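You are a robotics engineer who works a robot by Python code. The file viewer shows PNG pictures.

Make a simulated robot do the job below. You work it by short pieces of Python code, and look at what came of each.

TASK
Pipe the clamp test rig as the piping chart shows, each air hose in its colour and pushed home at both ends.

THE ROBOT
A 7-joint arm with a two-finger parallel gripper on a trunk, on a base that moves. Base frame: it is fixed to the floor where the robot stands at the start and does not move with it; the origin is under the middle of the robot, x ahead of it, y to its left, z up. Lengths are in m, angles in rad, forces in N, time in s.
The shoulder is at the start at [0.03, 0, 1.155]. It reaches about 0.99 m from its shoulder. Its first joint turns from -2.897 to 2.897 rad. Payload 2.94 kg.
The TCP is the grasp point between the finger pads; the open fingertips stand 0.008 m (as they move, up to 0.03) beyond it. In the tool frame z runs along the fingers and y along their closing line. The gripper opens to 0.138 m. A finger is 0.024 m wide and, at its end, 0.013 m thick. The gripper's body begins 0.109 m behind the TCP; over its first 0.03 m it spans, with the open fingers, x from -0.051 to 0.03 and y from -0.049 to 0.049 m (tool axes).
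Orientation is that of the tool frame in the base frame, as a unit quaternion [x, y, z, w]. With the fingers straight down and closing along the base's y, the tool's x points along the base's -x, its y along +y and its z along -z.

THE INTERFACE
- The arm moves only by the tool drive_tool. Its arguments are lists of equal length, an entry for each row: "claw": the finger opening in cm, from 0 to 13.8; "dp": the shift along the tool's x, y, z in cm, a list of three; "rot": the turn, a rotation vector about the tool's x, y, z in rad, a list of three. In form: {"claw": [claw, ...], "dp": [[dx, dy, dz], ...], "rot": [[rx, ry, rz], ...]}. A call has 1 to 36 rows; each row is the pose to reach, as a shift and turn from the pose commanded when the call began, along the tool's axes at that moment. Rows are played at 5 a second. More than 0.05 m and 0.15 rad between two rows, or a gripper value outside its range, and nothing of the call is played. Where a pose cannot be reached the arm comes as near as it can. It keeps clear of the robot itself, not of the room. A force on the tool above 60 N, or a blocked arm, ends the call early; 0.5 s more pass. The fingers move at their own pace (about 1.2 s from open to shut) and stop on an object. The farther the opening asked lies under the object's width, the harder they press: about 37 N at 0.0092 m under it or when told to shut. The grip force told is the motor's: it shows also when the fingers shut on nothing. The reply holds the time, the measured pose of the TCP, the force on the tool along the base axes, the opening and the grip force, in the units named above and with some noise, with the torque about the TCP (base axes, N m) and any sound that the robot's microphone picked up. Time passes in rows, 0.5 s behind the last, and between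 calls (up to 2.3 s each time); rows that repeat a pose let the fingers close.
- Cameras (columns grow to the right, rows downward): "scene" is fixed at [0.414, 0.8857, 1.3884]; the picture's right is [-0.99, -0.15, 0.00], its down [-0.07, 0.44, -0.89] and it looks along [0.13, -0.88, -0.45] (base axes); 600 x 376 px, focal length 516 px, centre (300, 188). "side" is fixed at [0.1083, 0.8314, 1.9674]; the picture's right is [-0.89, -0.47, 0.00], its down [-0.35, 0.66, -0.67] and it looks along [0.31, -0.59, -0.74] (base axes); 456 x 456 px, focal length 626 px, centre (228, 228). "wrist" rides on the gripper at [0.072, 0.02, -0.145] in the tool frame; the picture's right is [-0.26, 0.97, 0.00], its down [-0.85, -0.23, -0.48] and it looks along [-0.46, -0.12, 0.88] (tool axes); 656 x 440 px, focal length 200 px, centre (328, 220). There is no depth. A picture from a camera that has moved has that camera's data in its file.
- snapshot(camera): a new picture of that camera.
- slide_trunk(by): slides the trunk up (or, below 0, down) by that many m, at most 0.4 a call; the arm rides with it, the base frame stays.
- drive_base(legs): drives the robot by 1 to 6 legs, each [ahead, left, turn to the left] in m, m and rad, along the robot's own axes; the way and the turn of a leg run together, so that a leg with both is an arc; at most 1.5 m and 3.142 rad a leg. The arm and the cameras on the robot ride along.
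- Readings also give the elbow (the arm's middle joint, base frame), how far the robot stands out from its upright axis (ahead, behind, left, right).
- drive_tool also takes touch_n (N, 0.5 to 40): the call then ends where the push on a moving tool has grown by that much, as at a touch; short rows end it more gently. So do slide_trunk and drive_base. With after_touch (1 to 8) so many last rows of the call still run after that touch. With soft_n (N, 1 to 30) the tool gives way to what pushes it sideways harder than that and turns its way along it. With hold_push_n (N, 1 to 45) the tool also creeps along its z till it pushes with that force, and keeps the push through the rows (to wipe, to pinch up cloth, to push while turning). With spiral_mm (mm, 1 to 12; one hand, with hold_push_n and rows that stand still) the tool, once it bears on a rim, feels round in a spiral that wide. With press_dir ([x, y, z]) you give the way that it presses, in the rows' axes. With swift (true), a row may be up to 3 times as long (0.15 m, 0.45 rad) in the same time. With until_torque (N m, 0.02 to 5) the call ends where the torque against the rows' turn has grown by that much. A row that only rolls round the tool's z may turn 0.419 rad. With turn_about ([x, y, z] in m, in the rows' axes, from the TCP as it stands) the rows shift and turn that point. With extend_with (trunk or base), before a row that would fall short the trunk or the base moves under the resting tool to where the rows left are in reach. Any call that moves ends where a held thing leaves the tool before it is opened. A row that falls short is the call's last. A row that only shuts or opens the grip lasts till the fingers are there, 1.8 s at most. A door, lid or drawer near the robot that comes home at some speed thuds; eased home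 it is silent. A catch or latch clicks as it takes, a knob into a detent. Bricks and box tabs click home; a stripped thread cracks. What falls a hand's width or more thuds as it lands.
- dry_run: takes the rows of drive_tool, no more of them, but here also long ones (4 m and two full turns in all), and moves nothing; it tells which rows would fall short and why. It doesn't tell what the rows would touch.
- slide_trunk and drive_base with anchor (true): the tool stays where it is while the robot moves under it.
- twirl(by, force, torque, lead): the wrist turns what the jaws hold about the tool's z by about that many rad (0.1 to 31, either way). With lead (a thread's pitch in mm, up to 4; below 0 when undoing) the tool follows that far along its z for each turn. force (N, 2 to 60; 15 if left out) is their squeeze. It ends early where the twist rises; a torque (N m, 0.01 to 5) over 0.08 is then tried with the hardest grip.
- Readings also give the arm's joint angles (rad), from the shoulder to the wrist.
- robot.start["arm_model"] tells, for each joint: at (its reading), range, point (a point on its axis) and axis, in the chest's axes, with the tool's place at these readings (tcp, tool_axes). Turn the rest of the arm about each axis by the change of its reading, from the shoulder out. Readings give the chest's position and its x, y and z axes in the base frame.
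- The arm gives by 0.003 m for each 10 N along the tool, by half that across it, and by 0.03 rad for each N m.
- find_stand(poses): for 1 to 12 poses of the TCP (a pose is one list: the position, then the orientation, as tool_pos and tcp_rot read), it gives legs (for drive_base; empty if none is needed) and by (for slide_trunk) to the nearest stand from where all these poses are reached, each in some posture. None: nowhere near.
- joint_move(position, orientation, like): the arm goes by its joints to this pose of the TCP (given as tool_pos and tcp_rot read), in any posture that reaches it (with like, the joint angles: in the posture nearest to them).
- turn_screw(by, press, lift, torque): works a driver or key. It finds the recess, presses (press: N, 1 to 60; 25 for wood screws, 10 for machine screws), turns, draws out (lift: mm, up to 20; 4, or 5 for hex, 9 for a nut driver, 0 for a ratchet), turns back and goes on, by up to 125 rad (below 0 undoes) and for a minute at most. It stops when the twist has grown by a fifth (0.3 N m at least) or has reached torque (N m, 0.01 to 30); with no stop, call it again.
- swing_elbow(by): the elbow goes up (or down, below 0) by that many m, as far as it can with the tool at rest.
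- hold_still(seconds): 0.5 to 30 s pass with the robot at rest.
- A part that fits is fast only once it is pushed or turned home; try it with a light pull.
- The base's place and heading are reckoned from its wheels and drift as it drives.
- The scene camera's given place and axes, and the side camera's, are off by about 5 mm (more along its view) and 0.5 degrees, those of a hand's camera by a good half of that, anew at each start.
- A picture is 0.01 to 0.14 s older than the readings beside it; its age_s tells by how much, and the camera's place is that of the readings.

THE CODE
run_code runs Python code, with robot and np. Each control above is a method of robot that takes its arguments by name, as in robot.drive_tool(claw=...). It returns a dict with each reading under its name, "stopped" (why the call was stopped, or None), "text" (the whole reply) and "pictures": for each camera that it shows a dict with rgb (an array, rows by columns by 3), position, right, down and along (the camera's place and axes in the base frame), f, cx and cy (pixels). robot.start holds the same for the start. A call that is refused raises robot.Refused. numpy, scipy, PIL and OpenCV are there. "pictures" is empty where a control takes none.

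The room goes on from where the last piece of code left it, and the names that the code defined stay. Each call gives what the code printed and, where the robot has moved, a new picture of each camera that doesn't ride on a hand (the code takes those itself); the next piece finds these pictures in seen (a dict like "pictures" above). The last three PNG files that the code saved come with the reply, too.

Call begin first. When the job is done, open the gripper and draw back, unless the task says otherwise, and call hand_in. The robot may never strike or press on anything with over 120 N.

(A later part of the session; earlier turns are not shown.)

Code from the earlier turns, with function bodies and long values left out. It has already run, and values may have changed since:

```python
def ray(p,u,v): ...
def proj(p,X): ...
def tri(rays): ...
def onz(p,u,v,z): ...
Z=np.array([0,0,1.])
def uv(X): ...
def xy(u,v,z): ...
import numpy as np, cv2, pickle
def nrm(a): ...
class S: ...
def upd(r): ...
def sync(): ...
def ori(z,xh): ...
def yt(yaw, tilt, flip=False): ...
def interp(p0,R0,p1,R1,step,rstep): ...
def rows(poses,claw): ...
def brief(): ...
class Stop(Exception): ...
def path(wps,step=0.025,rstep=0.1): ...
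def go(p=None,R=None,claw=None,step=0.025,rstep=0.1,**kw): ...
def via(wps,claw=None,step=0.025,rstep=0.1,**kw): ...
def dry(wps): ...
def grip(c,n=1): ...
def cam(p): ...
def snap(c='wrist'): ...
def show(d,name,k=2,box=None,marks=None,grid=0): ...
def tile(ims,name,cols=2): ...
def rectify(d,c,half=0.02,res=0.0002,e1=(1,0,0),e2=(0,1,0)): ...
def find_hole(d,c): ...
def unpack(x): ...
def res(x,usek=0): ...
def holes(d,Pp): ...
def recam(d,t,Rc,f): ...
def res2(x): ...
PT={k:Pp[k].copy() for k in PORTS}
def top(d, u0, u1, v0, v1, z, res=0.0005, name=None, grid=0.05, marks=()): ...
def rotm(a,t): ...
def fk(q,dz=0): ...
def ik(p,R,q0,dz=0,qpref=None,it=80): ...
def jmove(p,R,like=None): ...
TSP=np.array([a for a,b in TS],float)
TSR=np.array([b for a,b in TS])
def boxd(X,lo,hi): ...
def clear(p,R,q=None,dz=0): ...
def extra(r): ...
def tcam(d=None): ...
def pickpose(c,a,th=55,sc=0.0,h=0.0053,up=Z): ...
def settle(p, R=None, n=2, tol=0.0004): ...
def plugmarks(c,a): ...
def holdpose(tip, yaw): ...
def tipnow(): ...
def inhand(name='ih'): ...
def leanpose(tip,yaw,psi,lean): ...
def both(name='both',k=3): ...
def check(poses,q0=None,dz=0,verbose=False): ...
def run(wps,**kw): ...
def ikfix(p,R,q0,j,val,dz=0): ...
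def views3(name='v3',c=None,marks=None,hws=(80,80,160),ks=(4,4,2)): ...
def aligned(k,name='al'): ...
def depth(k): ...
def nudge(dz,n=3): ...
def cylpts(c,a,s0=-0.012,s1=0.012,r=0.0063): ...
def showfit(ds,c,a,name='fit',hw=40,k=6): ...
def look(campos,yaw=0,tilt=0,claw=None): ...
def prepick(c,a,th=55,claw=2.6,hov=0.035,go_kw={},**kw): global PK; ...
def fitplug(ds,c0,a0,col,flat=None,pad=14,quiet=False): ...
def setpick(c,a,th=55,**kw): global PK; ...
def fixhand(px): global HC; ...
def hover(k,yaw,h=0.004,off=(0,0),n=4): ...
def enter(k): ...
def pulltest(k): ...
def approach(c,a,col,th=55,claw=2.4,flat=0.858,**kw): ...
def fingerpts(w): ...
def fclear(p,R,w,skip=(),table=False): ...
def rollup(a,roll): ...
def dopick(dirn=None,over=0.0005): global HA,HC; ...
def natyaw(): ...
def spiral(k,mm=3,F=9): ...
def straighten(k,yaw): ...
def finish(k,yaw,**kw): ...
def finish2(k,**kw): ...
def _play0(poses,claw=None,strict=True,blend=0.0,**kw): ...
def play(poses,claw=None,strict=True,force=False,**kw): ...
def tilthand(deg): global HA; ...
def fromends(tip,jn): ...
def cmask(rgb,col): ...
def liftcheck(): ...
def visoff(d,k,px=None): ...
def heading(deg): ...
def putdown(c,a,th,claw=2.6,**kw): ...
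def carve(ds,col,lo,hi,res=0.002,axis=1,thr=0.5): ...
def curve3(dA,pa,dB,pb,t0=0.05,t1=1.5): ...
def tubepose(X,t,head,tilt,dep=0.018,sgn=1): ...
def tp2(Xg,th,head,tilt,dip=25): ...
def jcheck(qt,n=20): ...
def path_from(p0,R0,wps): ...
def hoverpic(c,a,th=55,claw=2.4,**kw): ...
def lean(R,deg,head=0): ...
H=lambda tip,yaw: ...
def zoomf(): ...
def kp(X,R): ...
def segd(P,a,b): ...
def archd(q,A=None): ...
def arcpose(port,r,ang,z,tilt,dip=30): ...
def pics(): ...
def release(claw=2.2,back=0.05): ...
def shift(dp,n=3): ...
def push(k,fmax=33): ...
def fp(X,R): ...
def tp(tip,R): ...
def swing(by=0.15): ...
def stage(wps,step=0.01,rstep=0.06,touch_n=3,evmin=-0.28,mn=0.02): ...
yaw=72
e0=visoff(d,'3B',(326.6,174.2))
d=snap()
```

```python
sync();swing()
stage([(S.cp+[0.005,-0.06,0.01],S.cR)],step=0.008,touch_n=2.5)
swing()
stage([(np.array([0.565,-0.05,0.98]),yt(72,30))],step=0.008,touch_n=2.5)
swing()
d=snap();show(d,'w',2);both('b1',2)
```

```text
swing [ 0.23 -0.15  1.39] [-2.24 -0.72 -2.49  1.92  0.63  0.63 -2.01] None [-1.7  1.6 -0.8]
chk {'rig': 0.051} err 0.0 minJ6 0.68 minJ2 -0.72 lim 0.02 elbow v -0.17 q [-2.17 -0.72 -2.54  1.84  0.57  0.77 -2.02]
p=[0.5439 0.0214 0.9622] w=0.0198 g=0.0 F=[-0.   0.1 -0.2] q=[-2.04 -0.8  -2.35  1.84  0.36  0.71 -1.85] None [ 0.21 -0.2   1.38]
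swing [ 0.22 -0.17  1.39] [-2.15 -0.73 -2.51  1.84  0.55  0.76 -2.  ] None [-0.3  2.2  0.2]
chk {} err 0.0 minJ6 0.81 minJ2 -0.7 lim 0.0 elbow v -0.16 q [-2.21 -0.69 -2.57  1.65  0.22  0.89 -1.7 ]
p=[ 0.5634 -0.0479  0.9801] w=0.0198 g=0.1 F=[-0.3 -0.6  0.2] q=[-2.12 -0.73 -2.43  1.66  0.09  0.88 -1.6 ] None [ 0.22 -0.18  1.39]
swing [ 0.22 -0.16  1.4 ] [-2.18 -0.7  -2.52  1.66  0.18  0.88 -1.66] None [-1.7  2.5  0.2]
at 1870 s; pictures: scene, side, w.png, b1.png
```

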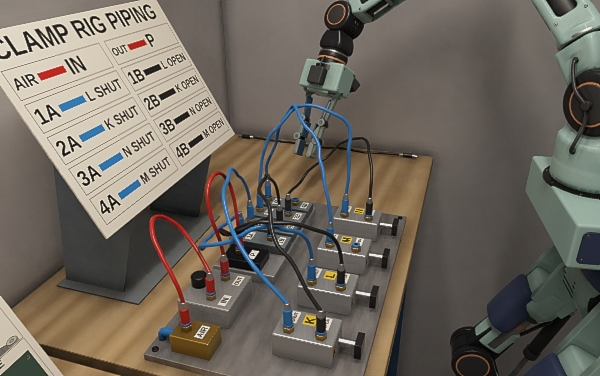

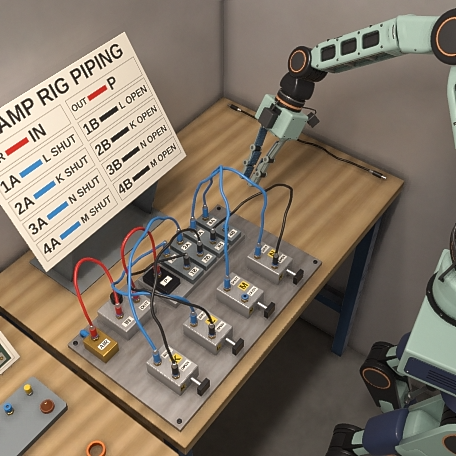

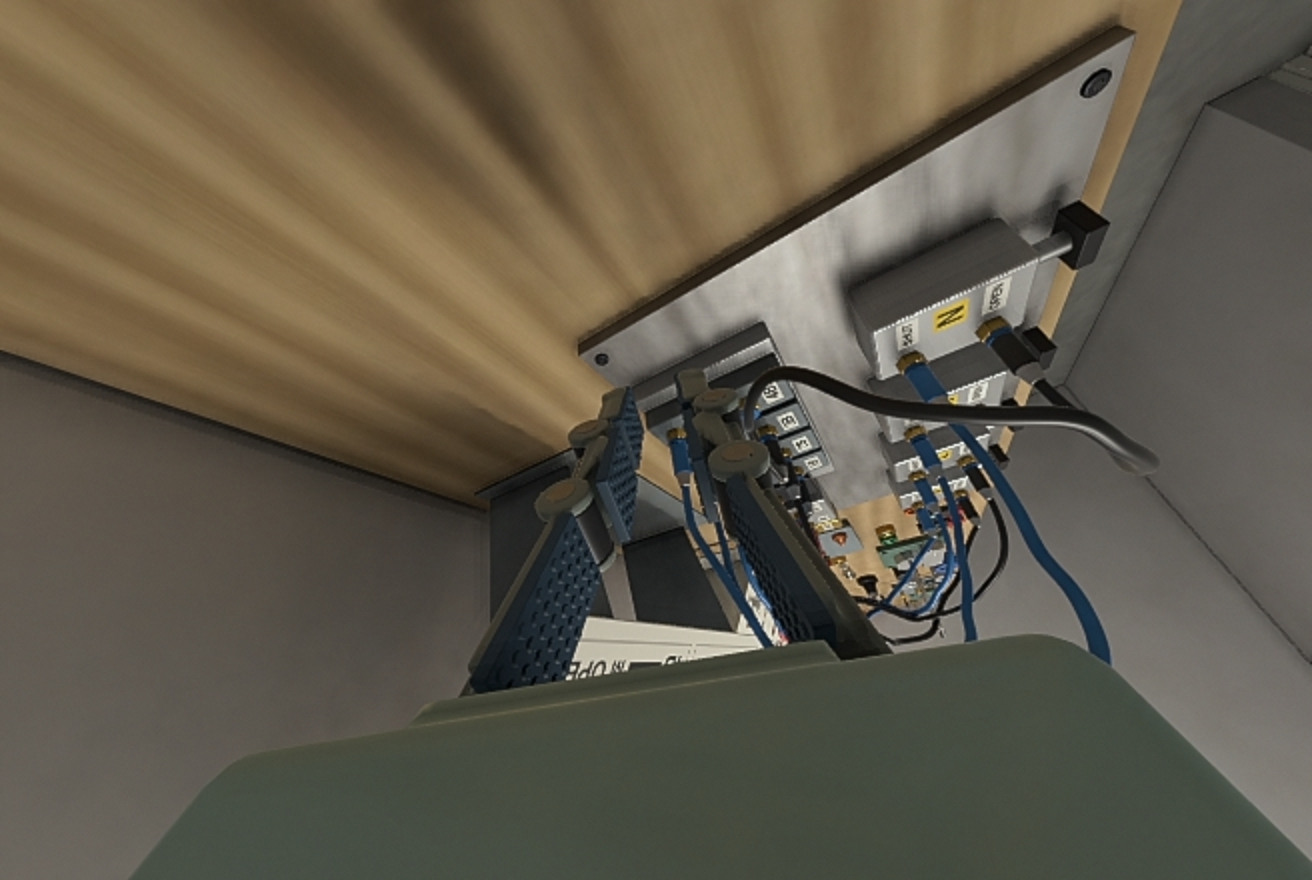

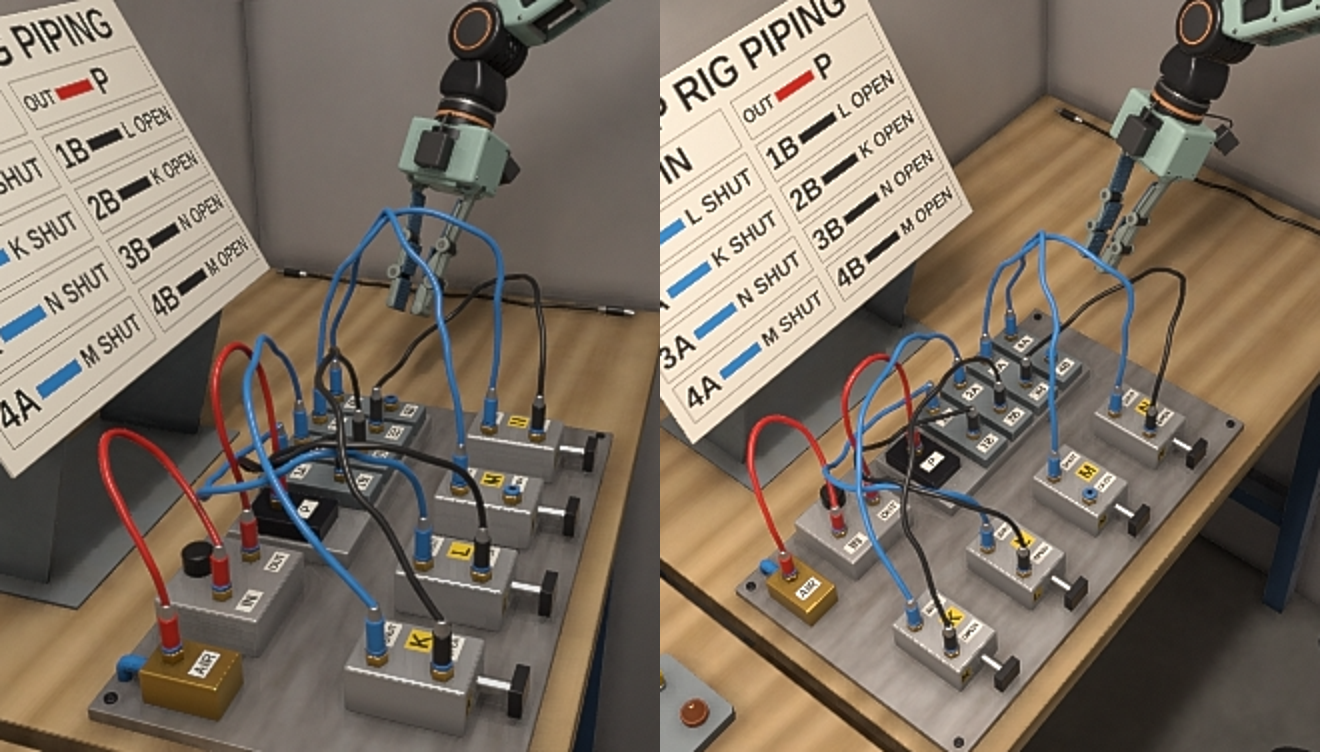

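```python
dB=snap()
stage([(np.array([0.57,-0.09,1.02]),yt(70,5))],step=0.012,touch_n=2.5)
swing()
stage([(np.array([0.53,-0.07,1.06]),yt(75,0))],step=0.012,touch_n=2.5)
go(claw=9);upd(robot.hold_still(seconds=0.5))
dC=snap();show(dC,'w',2,grid=20);show(dB,'w2',2,grid=20)
```

```text
chk {} err 0.0 minJ6 0.91 minJ2 -0.67 lim 0.0 elbow v -0.15 q [-2.37 -0.63 -2.57  1.5  -0.27  1.09 -1.22]
p=[ 0.5694 -0.0896  1.0225] w=0.0198 g=0.0 F=[ 0.5 -0.   0.7] q=[-2.34 -0.63 -2.52  1.51 -0.31  1.1  -1.19] None [ 0.23 -0.12  1.41]
swing [ 0.23 -0.12  1.41] [-2.34 -0.63 -2.52  1.51 -0.31  1.1  -1.19] None [-0.5  0.4  2.3]
chk {} err 0.0 minJ6 1.11 minJ2 -0.59 lim 0.06 elbow v -0.11 q [-2.35 -0.49 -2.48  1.61 -0.32  1.15 -1.21]
p=[ 0.5294 -0.0665  1.0609] w=0.0198 g=0.0 F=[-0.6 -0.1 -0.1] q=[-2.24 -0.54 -2.31  1.61 -0.43  1.18 -1.12] None [ 0.2  -0.11  1.43]
at 1878 s; pictures: scene, side, w.png, w2.png
```

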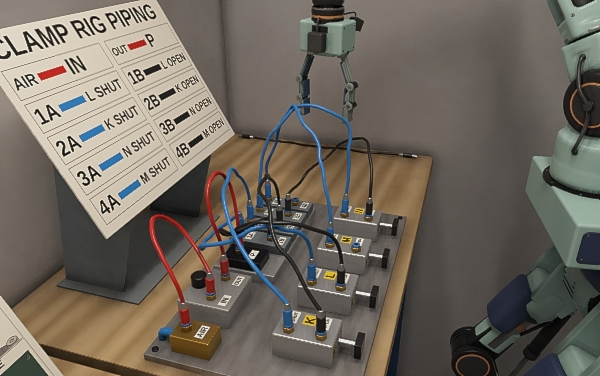

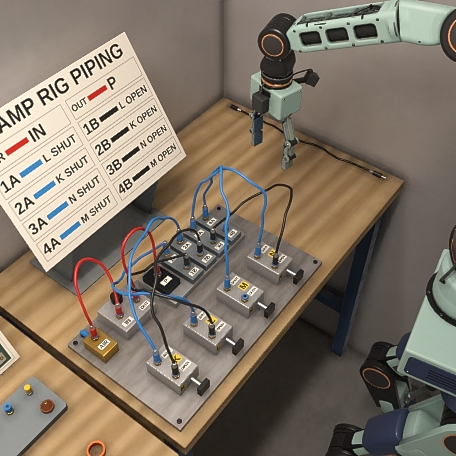

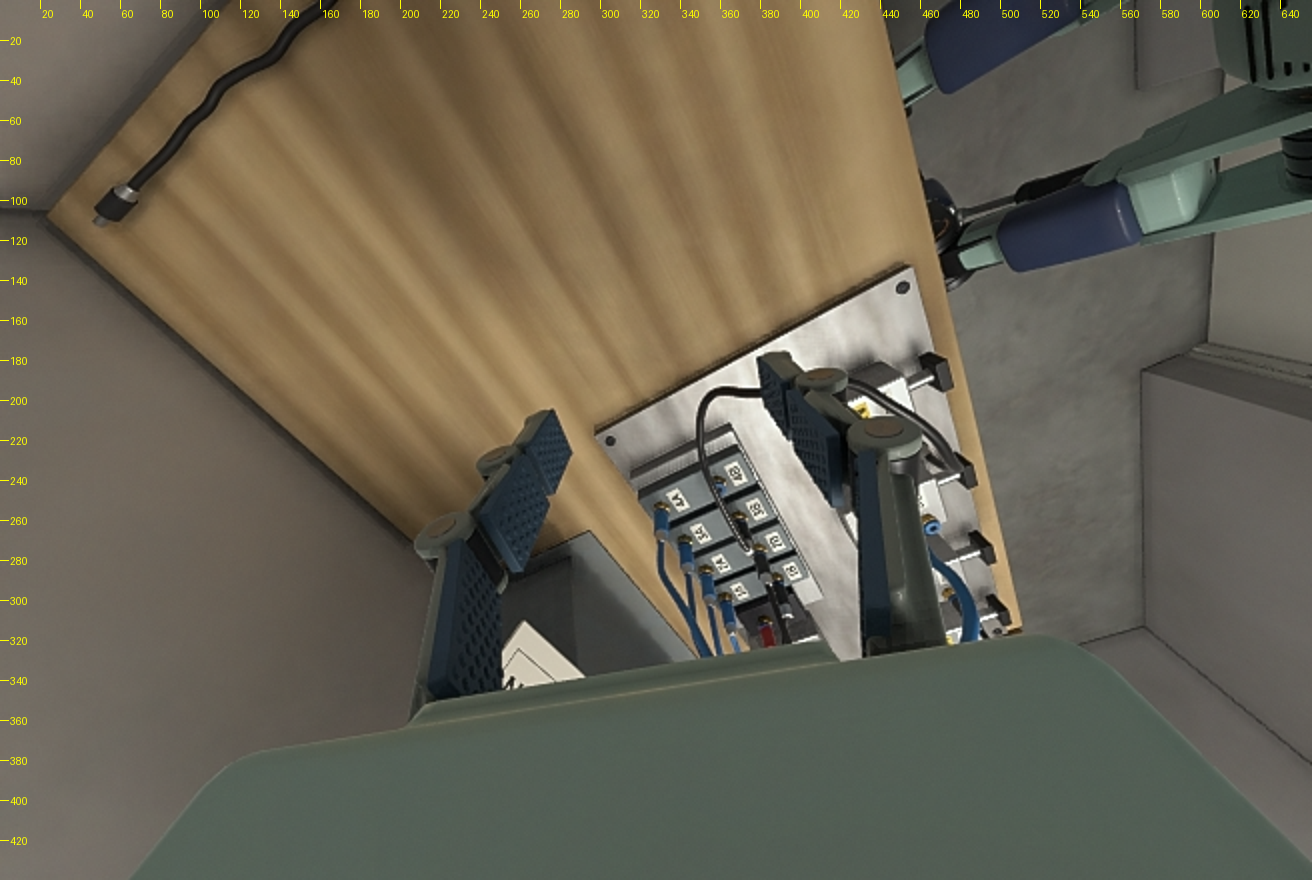

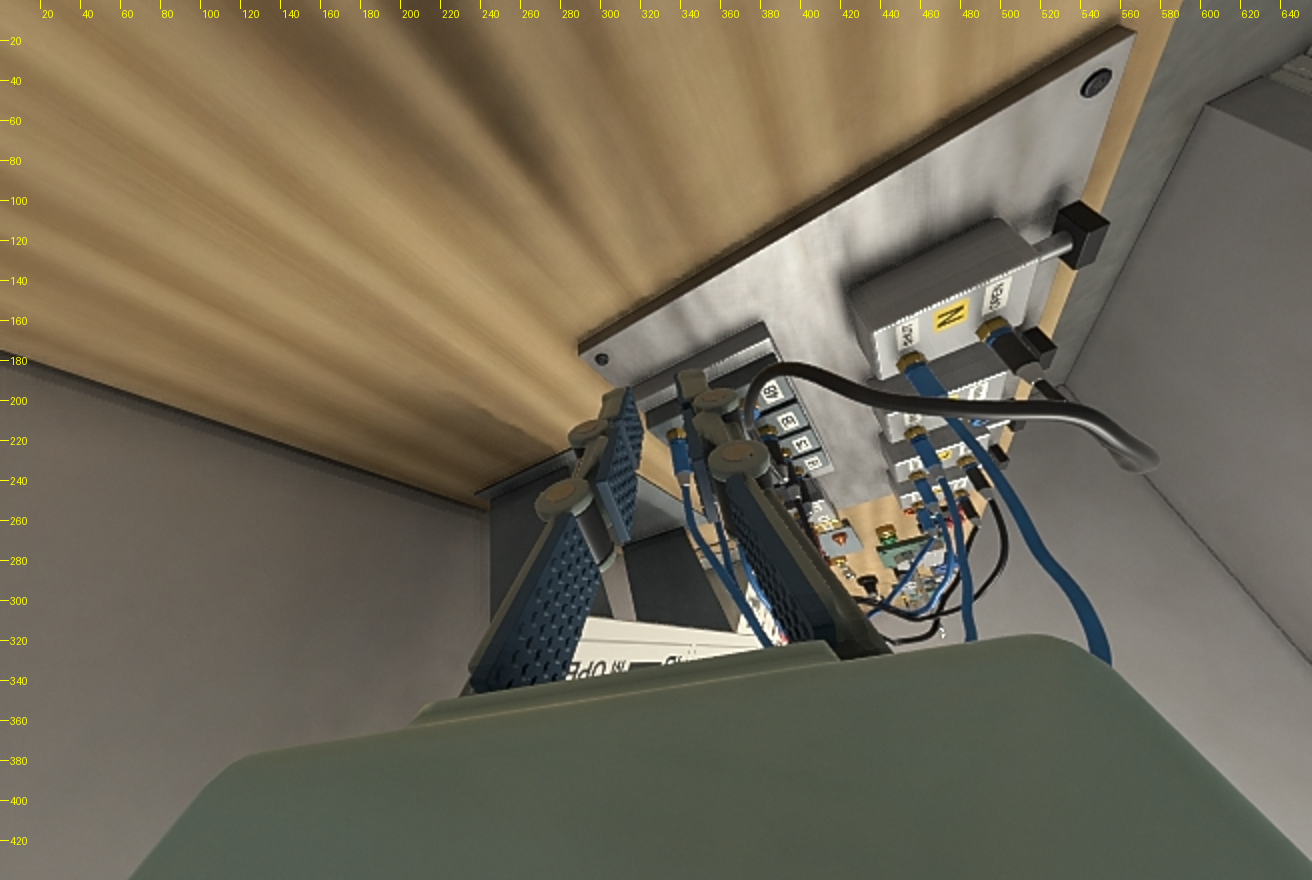

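```python
c=np.array([0.3765,-0.3445,0.858])
for hd in (-160,-155,-150):
  for th in (44,48):
    p,R=pickpose(c,heading(hd),th)
    q,e=ik(p,R,np.array([0.4,0.9,0,1.4,0,1.8,0]),0,np.array([0.3,0.9,0,1.4,0,1.8,0]))
    sc=S.claw;S.claw=3.0;cl=clear(p,R,q,0);S.claw=sc
    X=p+fingerpts(0.03)@R.T
    ps=fk(q)[2];print(hd,th,np.round(q,2),round(e,4),'elbow',np.round(ps[3],2),'wrist',np.round(ps[5],2),{k:round(float(v),3) for k,v in cl.items() if v<0.1},'finger min v',round(X[:,1].min(),4))
print(TSP,TSR)
p1=np.array([0.46,-0.16,1.10]);R1=yt(25,-5)
q1,e=ik(p1,R1,np.array([0.4,0.4,0,1.7,0,1.2,0]),0,np.array([0.3,0.4,0,1.7,0,1.2,0]));print(q1,e)
jcheck(q1)
print([np.round(fk(S.q+(q1-S.q)*t)[2][3],2) for t in np.linspace(0,1,6)])
print([archd(S.q+(q1-S.q)*t) for t in np.linspace(0,1,6)])
```

```text
-160 44 [ 0.58  1.04 -0.11  1.31 -0.46  1.38 -0.62] 0.0 elbow [ 0.33 -0.13  1.29] wrist [ 0.56 -0.28  1.08] {'wall': 0.006, 'table': 0.039} finger min v -0.3767
-160 48 [ 0.55  1.09 -0.13  1.24 -0.48  1.45 -0.62] 0.0 elbow [ 0.34 -0.13  1.28] wrist [ 0.58 -0.27  1.06] {'wall': 0.008, 'table': 0.036} finger min v -0.3763
-155 44 [ 0.56  1.   -0.11  1.38 -0.51  1.32 -0.64] 0.0 elbow [ 0.33 -0.12  1.3 ] wrist [ 0.56 -0.26  1.08] {'wall': 0.011, 'table': 0.039} finger min v -0.3772
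-155 48 [ 0.53  1.06 -0.12  1.32 -0.53  1.38 -0.63] 0.0 elbow [ 0.34 -0.12  1.29] wrist [ 0.57 -0.25  1.06] {'wall': 0.012, 'table': 0.036} finger min v -0.3767
-150 44 [ 0.54  0.97 -0.1   1.44 -0.56  1.26 -0.66] 0.0 elbow [ 0.32 -0.12  1.31] wrist [ 0.55 -0.25  1.08] {'wall': 0.013, 'table': 0.039} finger min v -0.3774
-150 48 [ 0.51  1.02 -0.12  1.39 -0.58  1.32 -0.64] 0.0 elbow [ 0.33 -0.11  1.3 ] wrist [ 0.56 -0.24  1.06] {'wall': 0.014, 'table': 0.036} finger min v -0.3768
[[ 0.     0.015  0.   ]
 [ 0.    -0.015  0.   ]
 [ 0.     0.022 -0.04 ]
 [ 0.    -0.022 -0.04 ]
 [ 0.     0.04  -0.085]
 [ 0.    -0.04  -0.085]
 [-0.049 -0.047 -0.111]
 [-0.049 -0.047 -0.15 ]
 [-0.049 -0.047 -0.175]
 [-0.049  0.    -0.111]
 [-0.049  0.    -0.15 ]
 [-0.049  0.    -0.175]
 [-0.049  0.047 -0.111]
 [-0.049  0.047 -0.15 ]
 [-0.049  0.047 -0.175]
 [ 0.028 -0.047 -0.111]
 [ 0.028 -0.047 -0.15 ]
 [ 0.028 -0.047 -0.175]
 [ 0.028  0.    -0.111]
 [ 0.028  0.    -0.15 ]
 [ 0.028  0.    -0.175]
 [ 0.028  0.047 -0.111]
 [ 0.028  0.047 -0.15 ]
 [ 0.028  0.047 -0.175]
 [ 0.078  0.02  -0.155]
 [-0.05   0.    -0.16 ]
 [ 0.     0.    -0.2  ]
 [ 0.     0.    -0.272]] [0.012 0.012 0.016 0.016 0.016 0.016 0.004 0.004 0.004 0.004 0.004 0.004 0.004 0.004 0.004 0.004 0.004 0.004 0.004 0.004 0.004 0.004 0.004 0.004 0.028 0.025
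 0.045 0.06 ]
[ 0.4992  0.3026  0.011   1.6577 -0.067   1.245  -0.7409] 3.985022971579978e-07
jcheck {} [ 0.46  -0.16   1.059] [ 0.53  -0.067  1.272]
[array([ 0.2 , -0.11,  1.44]), array([ 0.1 , -0.12,  1.47]), array([ 0.05, -0.07,  1.49]), array([ 0.06, -0.01,  1.5 ]), array([0.11, 0.01, 1.49]), array([ 0.16, -0.04,  1.47])]
[array([0.268, 0.156, 0.134]), array([0.404, 0.27 , 0.196]), array([0.469, 0.334, 0.247]), array([0.453, 0.325, 0.249]), array([0.392, 0.278, 0.233]), array([0.352, 0.261, 0.244])]
at 1878 s; pictures: none, as the robot has not moved
```

```python
go(claw=3.0)
jmove(p1,R1,q1);print(brief(),np.round(uv(S.r['elbow']),2))
th=46;a=heading(-152);p,R=pickpose(c,a,th)
print(np.round(R-yt(28,-46),2).max())
stage([(p+[0.02,0.06,0.10],yt(28,-35)),(p+[0.0,0.035,0.05],R)],step=0.015,rstep=0.08)
upd(robot.hold_still(seconds=0.5))
d=snap();show(d,'w',2);top(d,0.30,0.46,-0.42,-0.28,0.858,0.0002,'top',grid=0.01)
```

```text
p=[ 0.4589 -0.1609  1.1001] w=0.03 g=0.1 F=[-0.3  0.4 -0.1] q=[ 0.47  0.3  -0.03  1.66 -0.06  1.24 -0.75] [ 0.16 -0.04  1.47]
0.0
chk {'wall': 0.048} err 0.0 minJ6 1.26 minJ2 0.35 lim 0.66 elbow v -0.08 q [ 0.42  0.89 -0.2   1.47 -0.47  1.35 -0.68]
p=[ 0.3854 -0.3052  0.9287] w=0.03 g=0.1 F=[-1.   1.1 -0.3] q=[ 0.44  0.9  -0.17  1.46 -0.48  1.36 -0.67] None [ 0.32 -0.09  1.34]
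at 1895 s; pictures: scene, side, w.png, top.png
```

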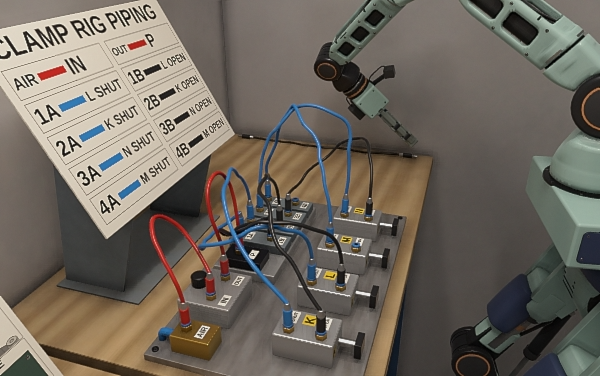

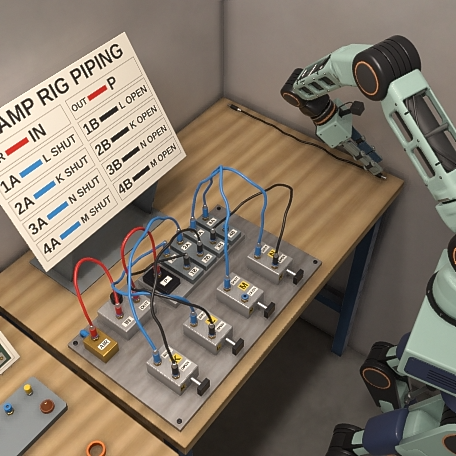

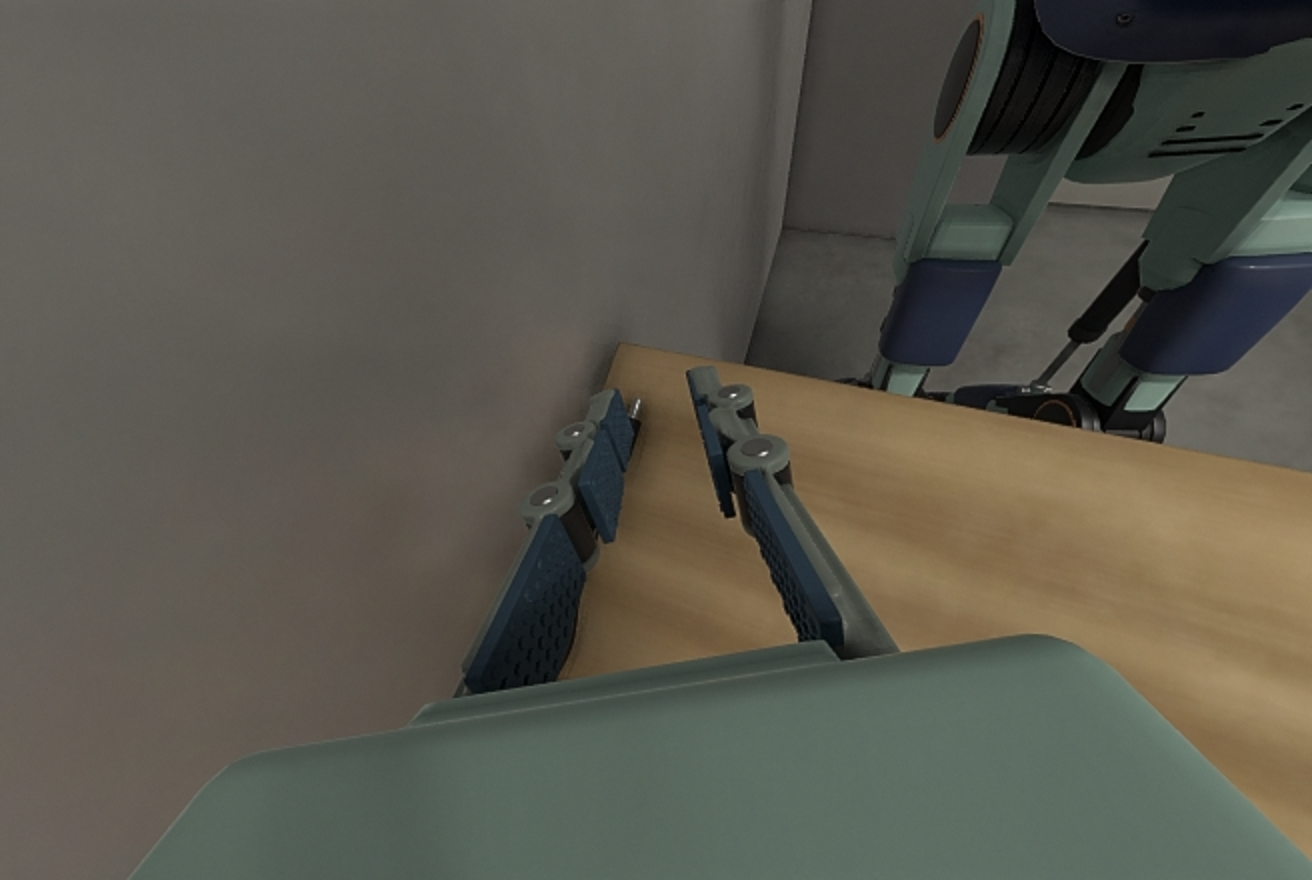

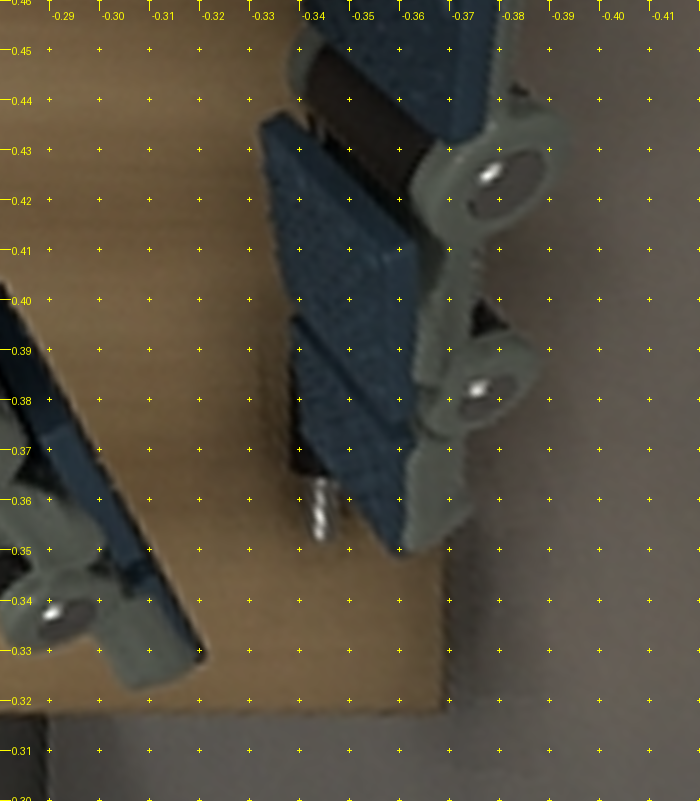

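```python
print(onz(d,373,180,0),onz(d,391,116,0),onz(d,310,172,0.8515))
c=np.array([0.3775,-0.3445,0.858]);a=heading(-154);th=46
p,R=pickpose(c,a,th)
stage([(p+[0.0,0.015,0.03],R),(p+[0,0.0,0.022],R)],step=0.005,touch_n=2.5,mn=0.005)
upd(robot.hold_still(seconds=0.5));d=snap();m=plugmarks(c,heading(180))
tile([show(d,None,4,(230,130,430,300),proj(d,m),grid=10),top(d,c[0]-0.05,c[0]+0.05,c[1]-0.06,c[1]+0.06,c[2],0.00015,grid=0.01,marks=m)],'pre')
```

```text
[-0.1236 -0.3762  0.    ] [-0.5798 -0.373   0.    ] [ 0.3156 -0.3711  0.8515]
chk {'wall': 0.012, 'table': 0.06} err 0.0 minJ6 1.35 minJ2 0.92 lim 0.65 elbow v -0.11 q [ 0.5   0.99 -0.18  1.37 -0.48  1.35 -0.69]
p=[ 0.3873 -0.3415  0.9016] w=0.03 g=0.1 F=[-0.7 -0.6  0. ] q=[ 0.5   0.99 -0.18  1.36 -0.47  1.36 -0.7 ] None [ 0.33 -0.11  1.31]
at 1898 s; pictures: scene, side, pre.png
```

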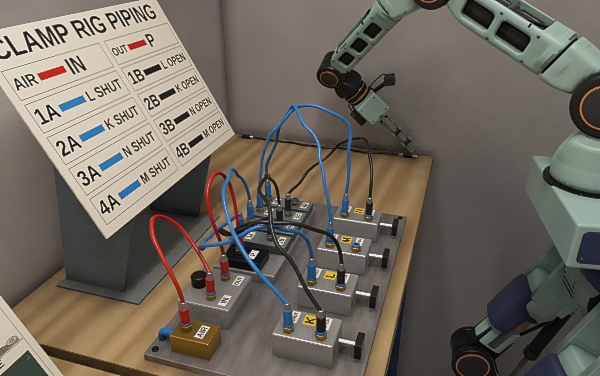

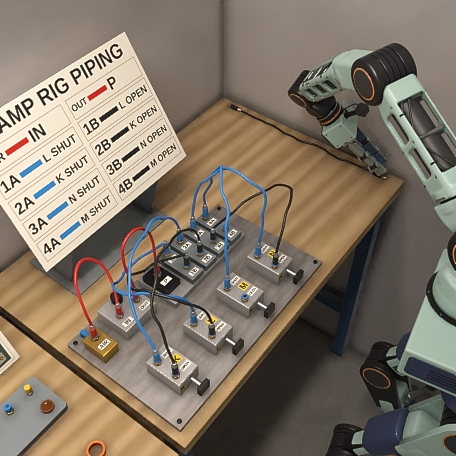

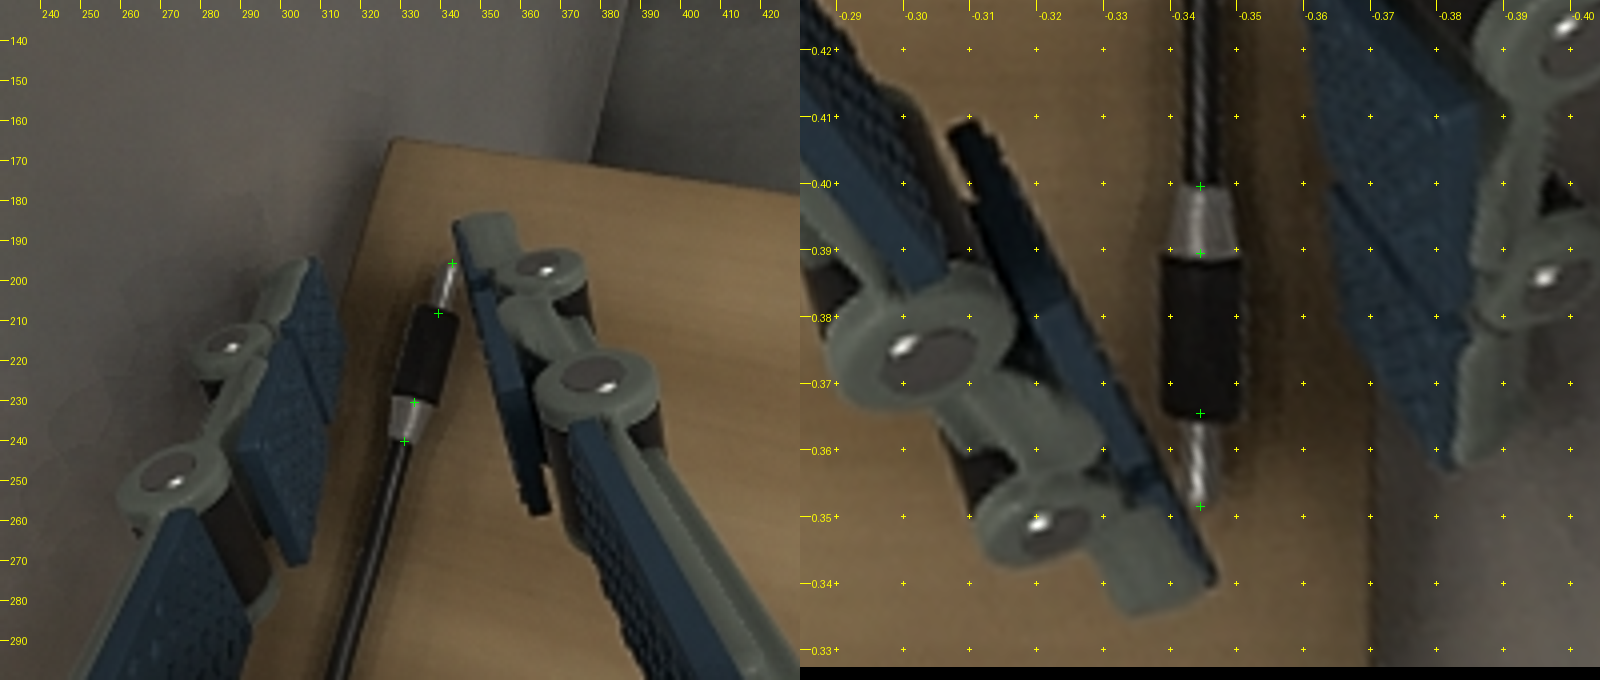

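```python
c=np.array([0.3775,-0.3448,0.858]);setpick(c,a,th);_,_,p,R=PK
go(p+Z*0.012,R,force=True,step=0.004,touch_n=3,strict=False);settle(p+Z*0.012,R)
r=go(S.cp-Z*0.016,step=0.002,touch_n=3,strict=False);print('down',S.p-p,r['stopped'])
ims=[]
go(S.cp+[0,0,0.0005],force=True)
for cl in (2.2,1.7,1.3):
    _play0([(S.cp,S.cR)]*3,cl);print(brief())
    ims.append(show(snap(),None,5,(290,165,390,270)))
tile(ims,'ih',3)
```

```text
down [-0.     -0.001  -0.0004] stopped in row 8: the force on the tool changed by as much as was asked; the commanded pose now lies on the row's line, as far along as the tool got
p=[ 0.3851 -0.3409  0.8805] w=0.022 g=0.4 F=[-0.  -0.5 -0.3] q=[ 0.5   1.03 -0.19  1.36 -0.47  1.32 -0.68]
p=[ 0.385  -0.3408  0.8806] w=0.0174 g=0.1 F=[ 0.1 -0.8  0.3] q=[ 0.5   1.03 -0.19  1.36 -0.47  1.32 -0.68]
p=[ 0.385  -0.3408  0.881 ] w=0.014 g=2.2 F=[-0.6  1.   1.1] q=[ 0.5   1.03 -0.19  1.36 -0.47  1.32 -0.68]
at 1910 s; pictures: scene, side, ih.png
```

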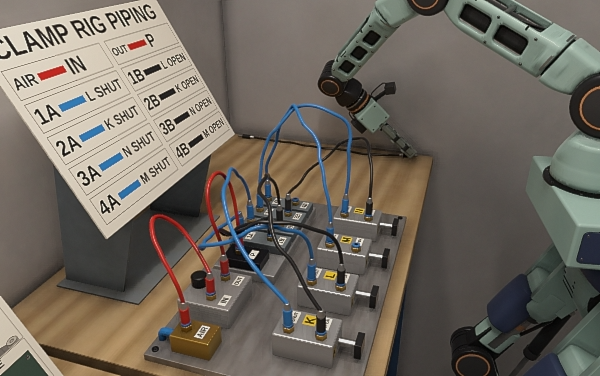

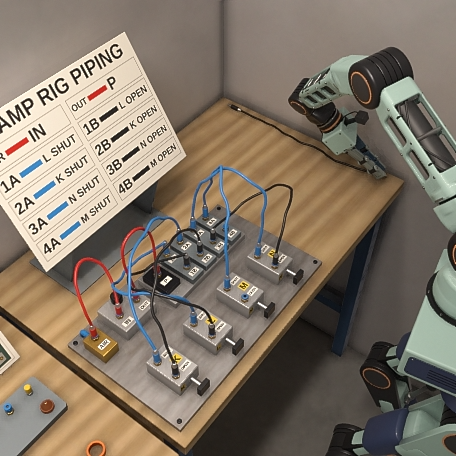

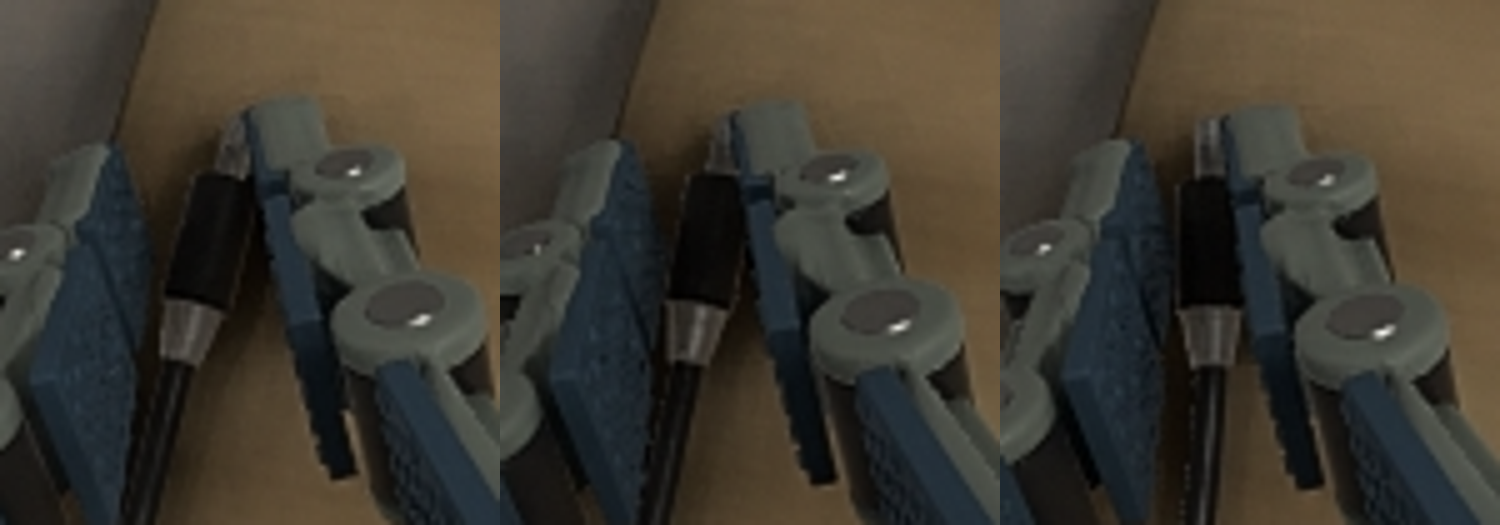

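```python
go(S.cp-[0,0,0.001],force=True)
_play0([(S.cp,S.cR)]*3,0.0);print(brief())
HC=S.R.T@(c-S.p);HA=S.R.T@a;print(HC,HA);HC[1]=0.0005;HA[1]=0
im=inhand(None)
go(S.cp+[0.0,0.003,0.005],step=0.003,force=True)
r=go(S.cp+[0.0,0.05,0.0],step=0.008,force=True,touch_n=3,strict=False);print(brief(),r['stopped'])
tile([im,inhand(None)],'ih')
```

```text
p=[ 0.3865 -0.3414  0.8803] w=0.0132 g=30.0 F=[-0.4  0.2  1.7] q=[ 0.5   1.03 -0.19  1.35 -0.47  1.33 -0.68]
[-0.0094  0.0009  0.0223] [ 0.6941 -0.0047  0.7199]
p=[ 0.3837 -0.2875  0.8829] w=0.0132 g=30.2 F=[ 0.4 -0.4  0.1] q=[ 0.42  0.97 -0.17  1.47 -0.45  1.31 -0.6 ] None
at 1915 s; pictures: scene, side, ih.png
```

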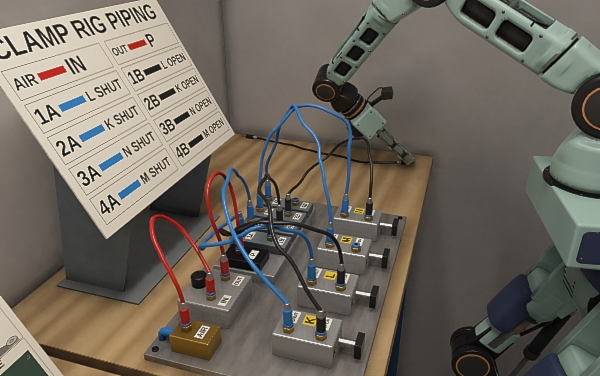

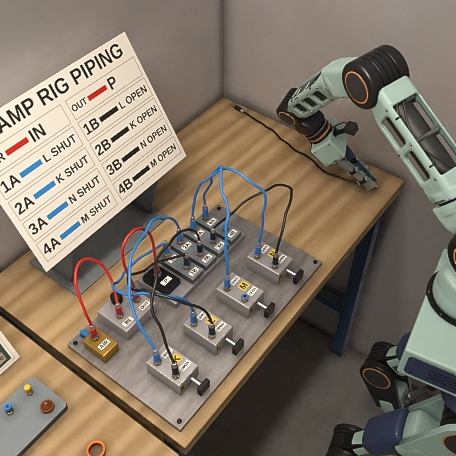

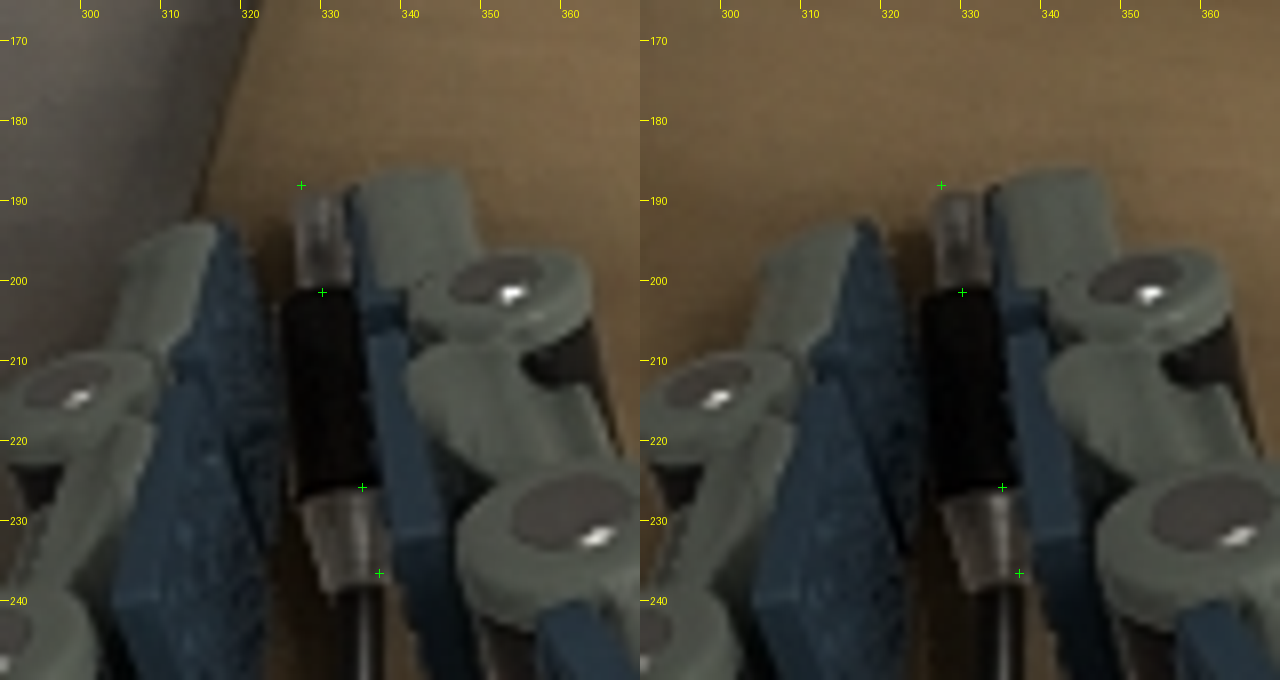

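```python
c2=np.array([0.375,-0.25,0.858]);a2=heading(172)
p,R=pickpose(c2,a2,th)
stage([(p+[0,0,0.005],R)],step=0.008,mn=0.01)
r=go(S.cp-Z*0.009,step=0.002,touch_n=3,strict=False);print(S.p-p)
_play0([(S.cp,S.cR)]*3,1.6);_play0([(S.cp,S.cR)]*3,2.4)
go(S.cp+[0,0,0.022],step=0.006,force=True);upd(robot.hold_still(seconds=1.0));print(brief())
d=snap();m=plugmarks(c2,a2);c=c2
tile([show(d,None,4,(230,130,430,300),proj(d,m),grid=10),top(d,c[0]-0.05,c[0]+0.05,c[1]-0.06,c[1]+0.06,c[2],0.00015,grid=0.01,marks=m)],'pre')
```

```text
chk {'wall': 0.046, 'table': 0.043} err 0.0 minJ6 1.38 minJ2 1.0 lim 0.41 elbow v -0.12 q [ 0.54  1.08 -0.17  1.22 -0.12  1.6  -0.34]
p=[ 0.3869 -0.25    0.8835] w=0.0132 g=30.5 F=[ 1.  -0.1  0.3] q=[ 0.53  1.09 -0.17  1.22 -0.12  1.6  -0.34] None [ 0.34 -0.12  1.28]
[-0.0006  0.0012  0.0019]
p=[ 0.3859 -0.2532  0.9034] w=0.024 g=0.0 F=[ 0.1 -0.1  0.6] q=[ 0.54  1.05 -0.18  1.22 -0.12  1.63 -0.35]
at 1925 s; pictures: scene, side, pre.png
```

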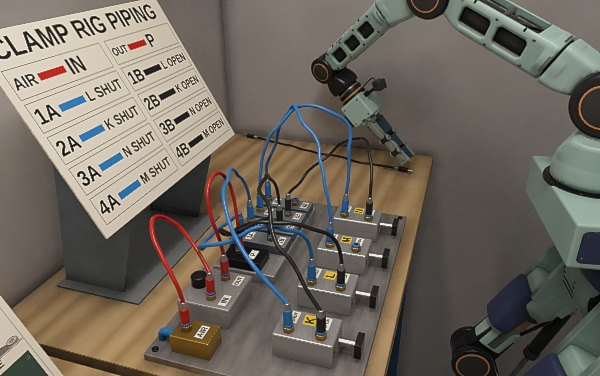

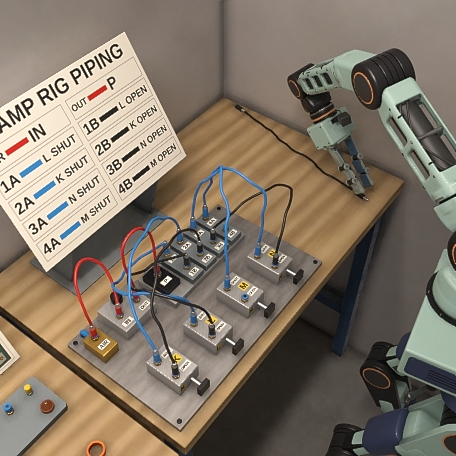

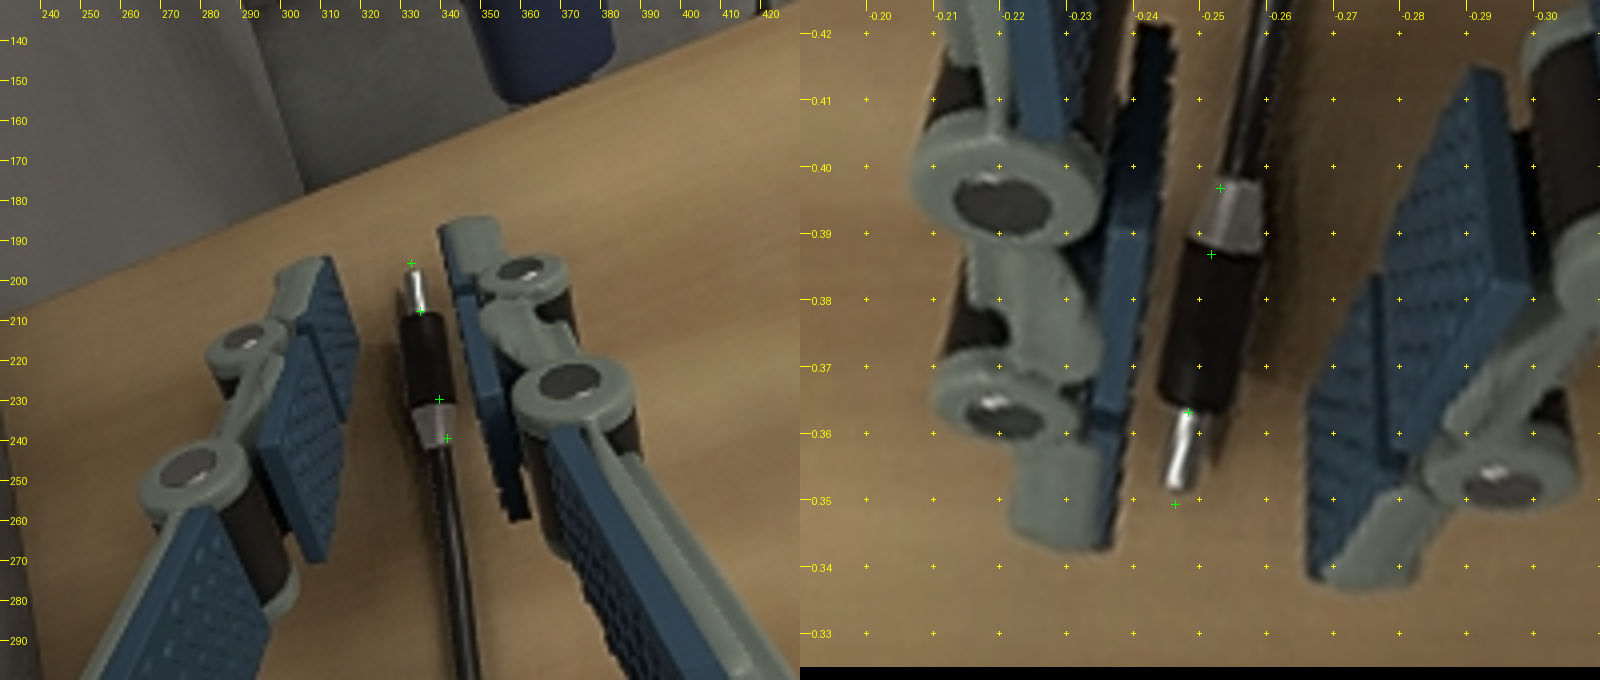

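```python
c=np.array([0.3765,-0.2515,0.858]);a=heading(169.3);th=47
setpick(c,a,th);im=dopick(over=0.004);liftcheck();print(brief());im2=inhand(None);tile([im,im2],'ih')
```

```text
down [-0.0005 -0.0009 -0.0007]
p=[ 0.3863 -0.2543  0.8782] w=0.0129 g=36.5 F=[-0.   0.1 -0.1] q=[ 0.56  1.12 -0.18  1.17 -0.09  1.64 -0.32]
in hand [-0.0078  0.0009  0.0213] [ 0.6846 -0.0037  0.7289]
p=[ 0.3864 -0.2538  0.8896] w=0.0129 g=36.4 F=[-0.1 -0.3  0. ] q=[ 0.56  1.1  -0.18  1.18 -0.09  1.65 -0.32]
at 1932 s; pictures: scene, side, ih.png
```

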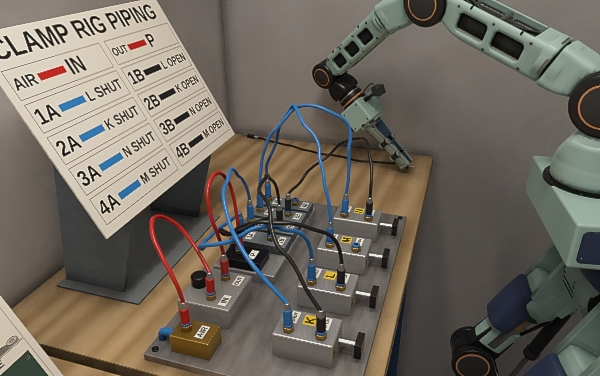

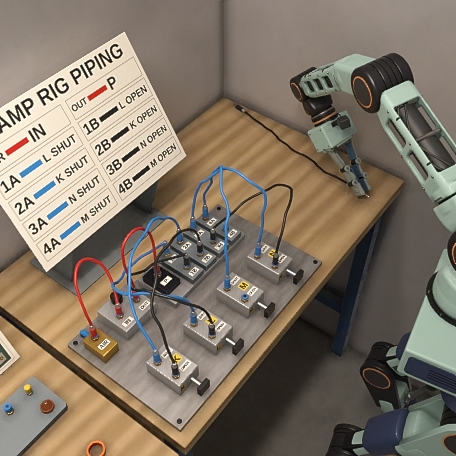

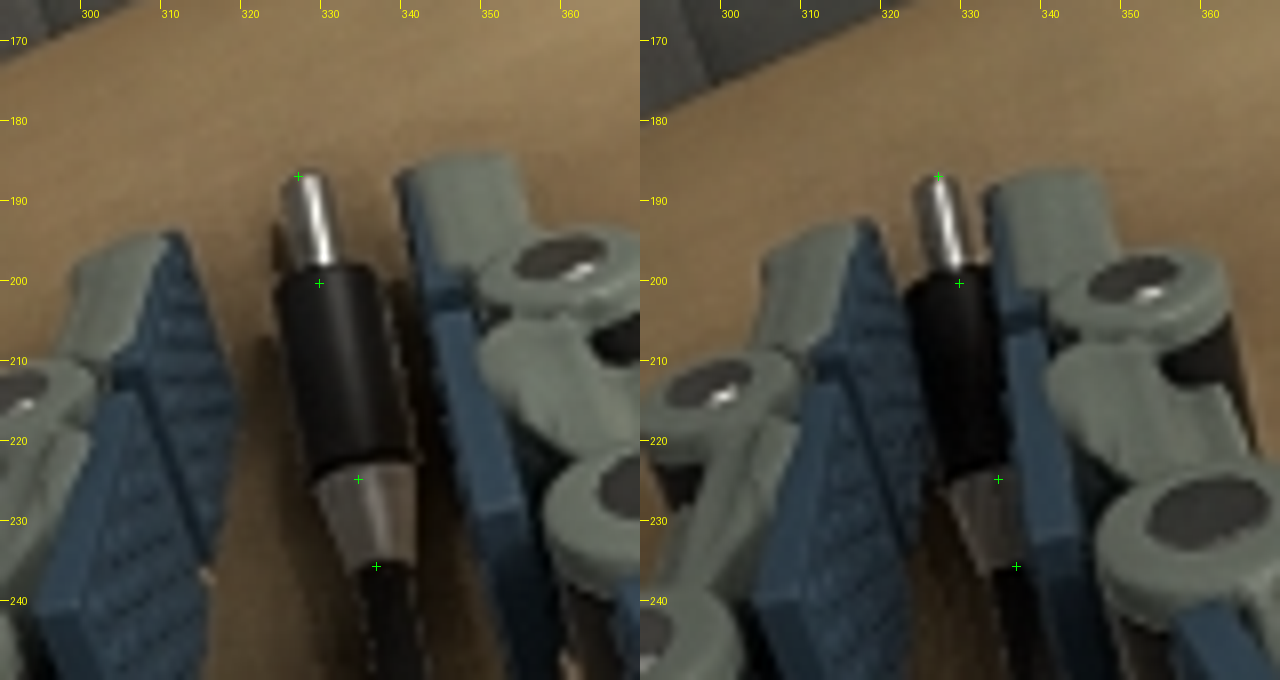

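```python
fixhand((327.0,187.6))
stage([tp((0.36,-0.22,0.93),yt(-12,-40)),tp((0.36,-0.17,1.05),yt(-12,-25)),tp((0.37,-0.14,1.13),yt(-10,-10))],step=0.012)
d=snap();show(d,'w',2);both('b1',2)
```

```text
HC [-0.0081  0.0001  0.021 ]
chk {'wall': 0.042} err 0.0 minJ6 1.49 minJ2 0.14 lim 0.38 elbow v -0.12 q [ 0.4   0.14 -0.14  1.68 -0.02  1.49 -0.21]
p=[ 0.386  -0.1424  1.1695] w=0.0129 g=37.2 F=[0.  0.  0.3] q=[ 0.4   0.14 -0.14  1.68 -0.01  1.49 -0.21] None [ 0.11 -0.02  1.49]
at 1945 s; pictures: scene, side, w.png, b1.png
```

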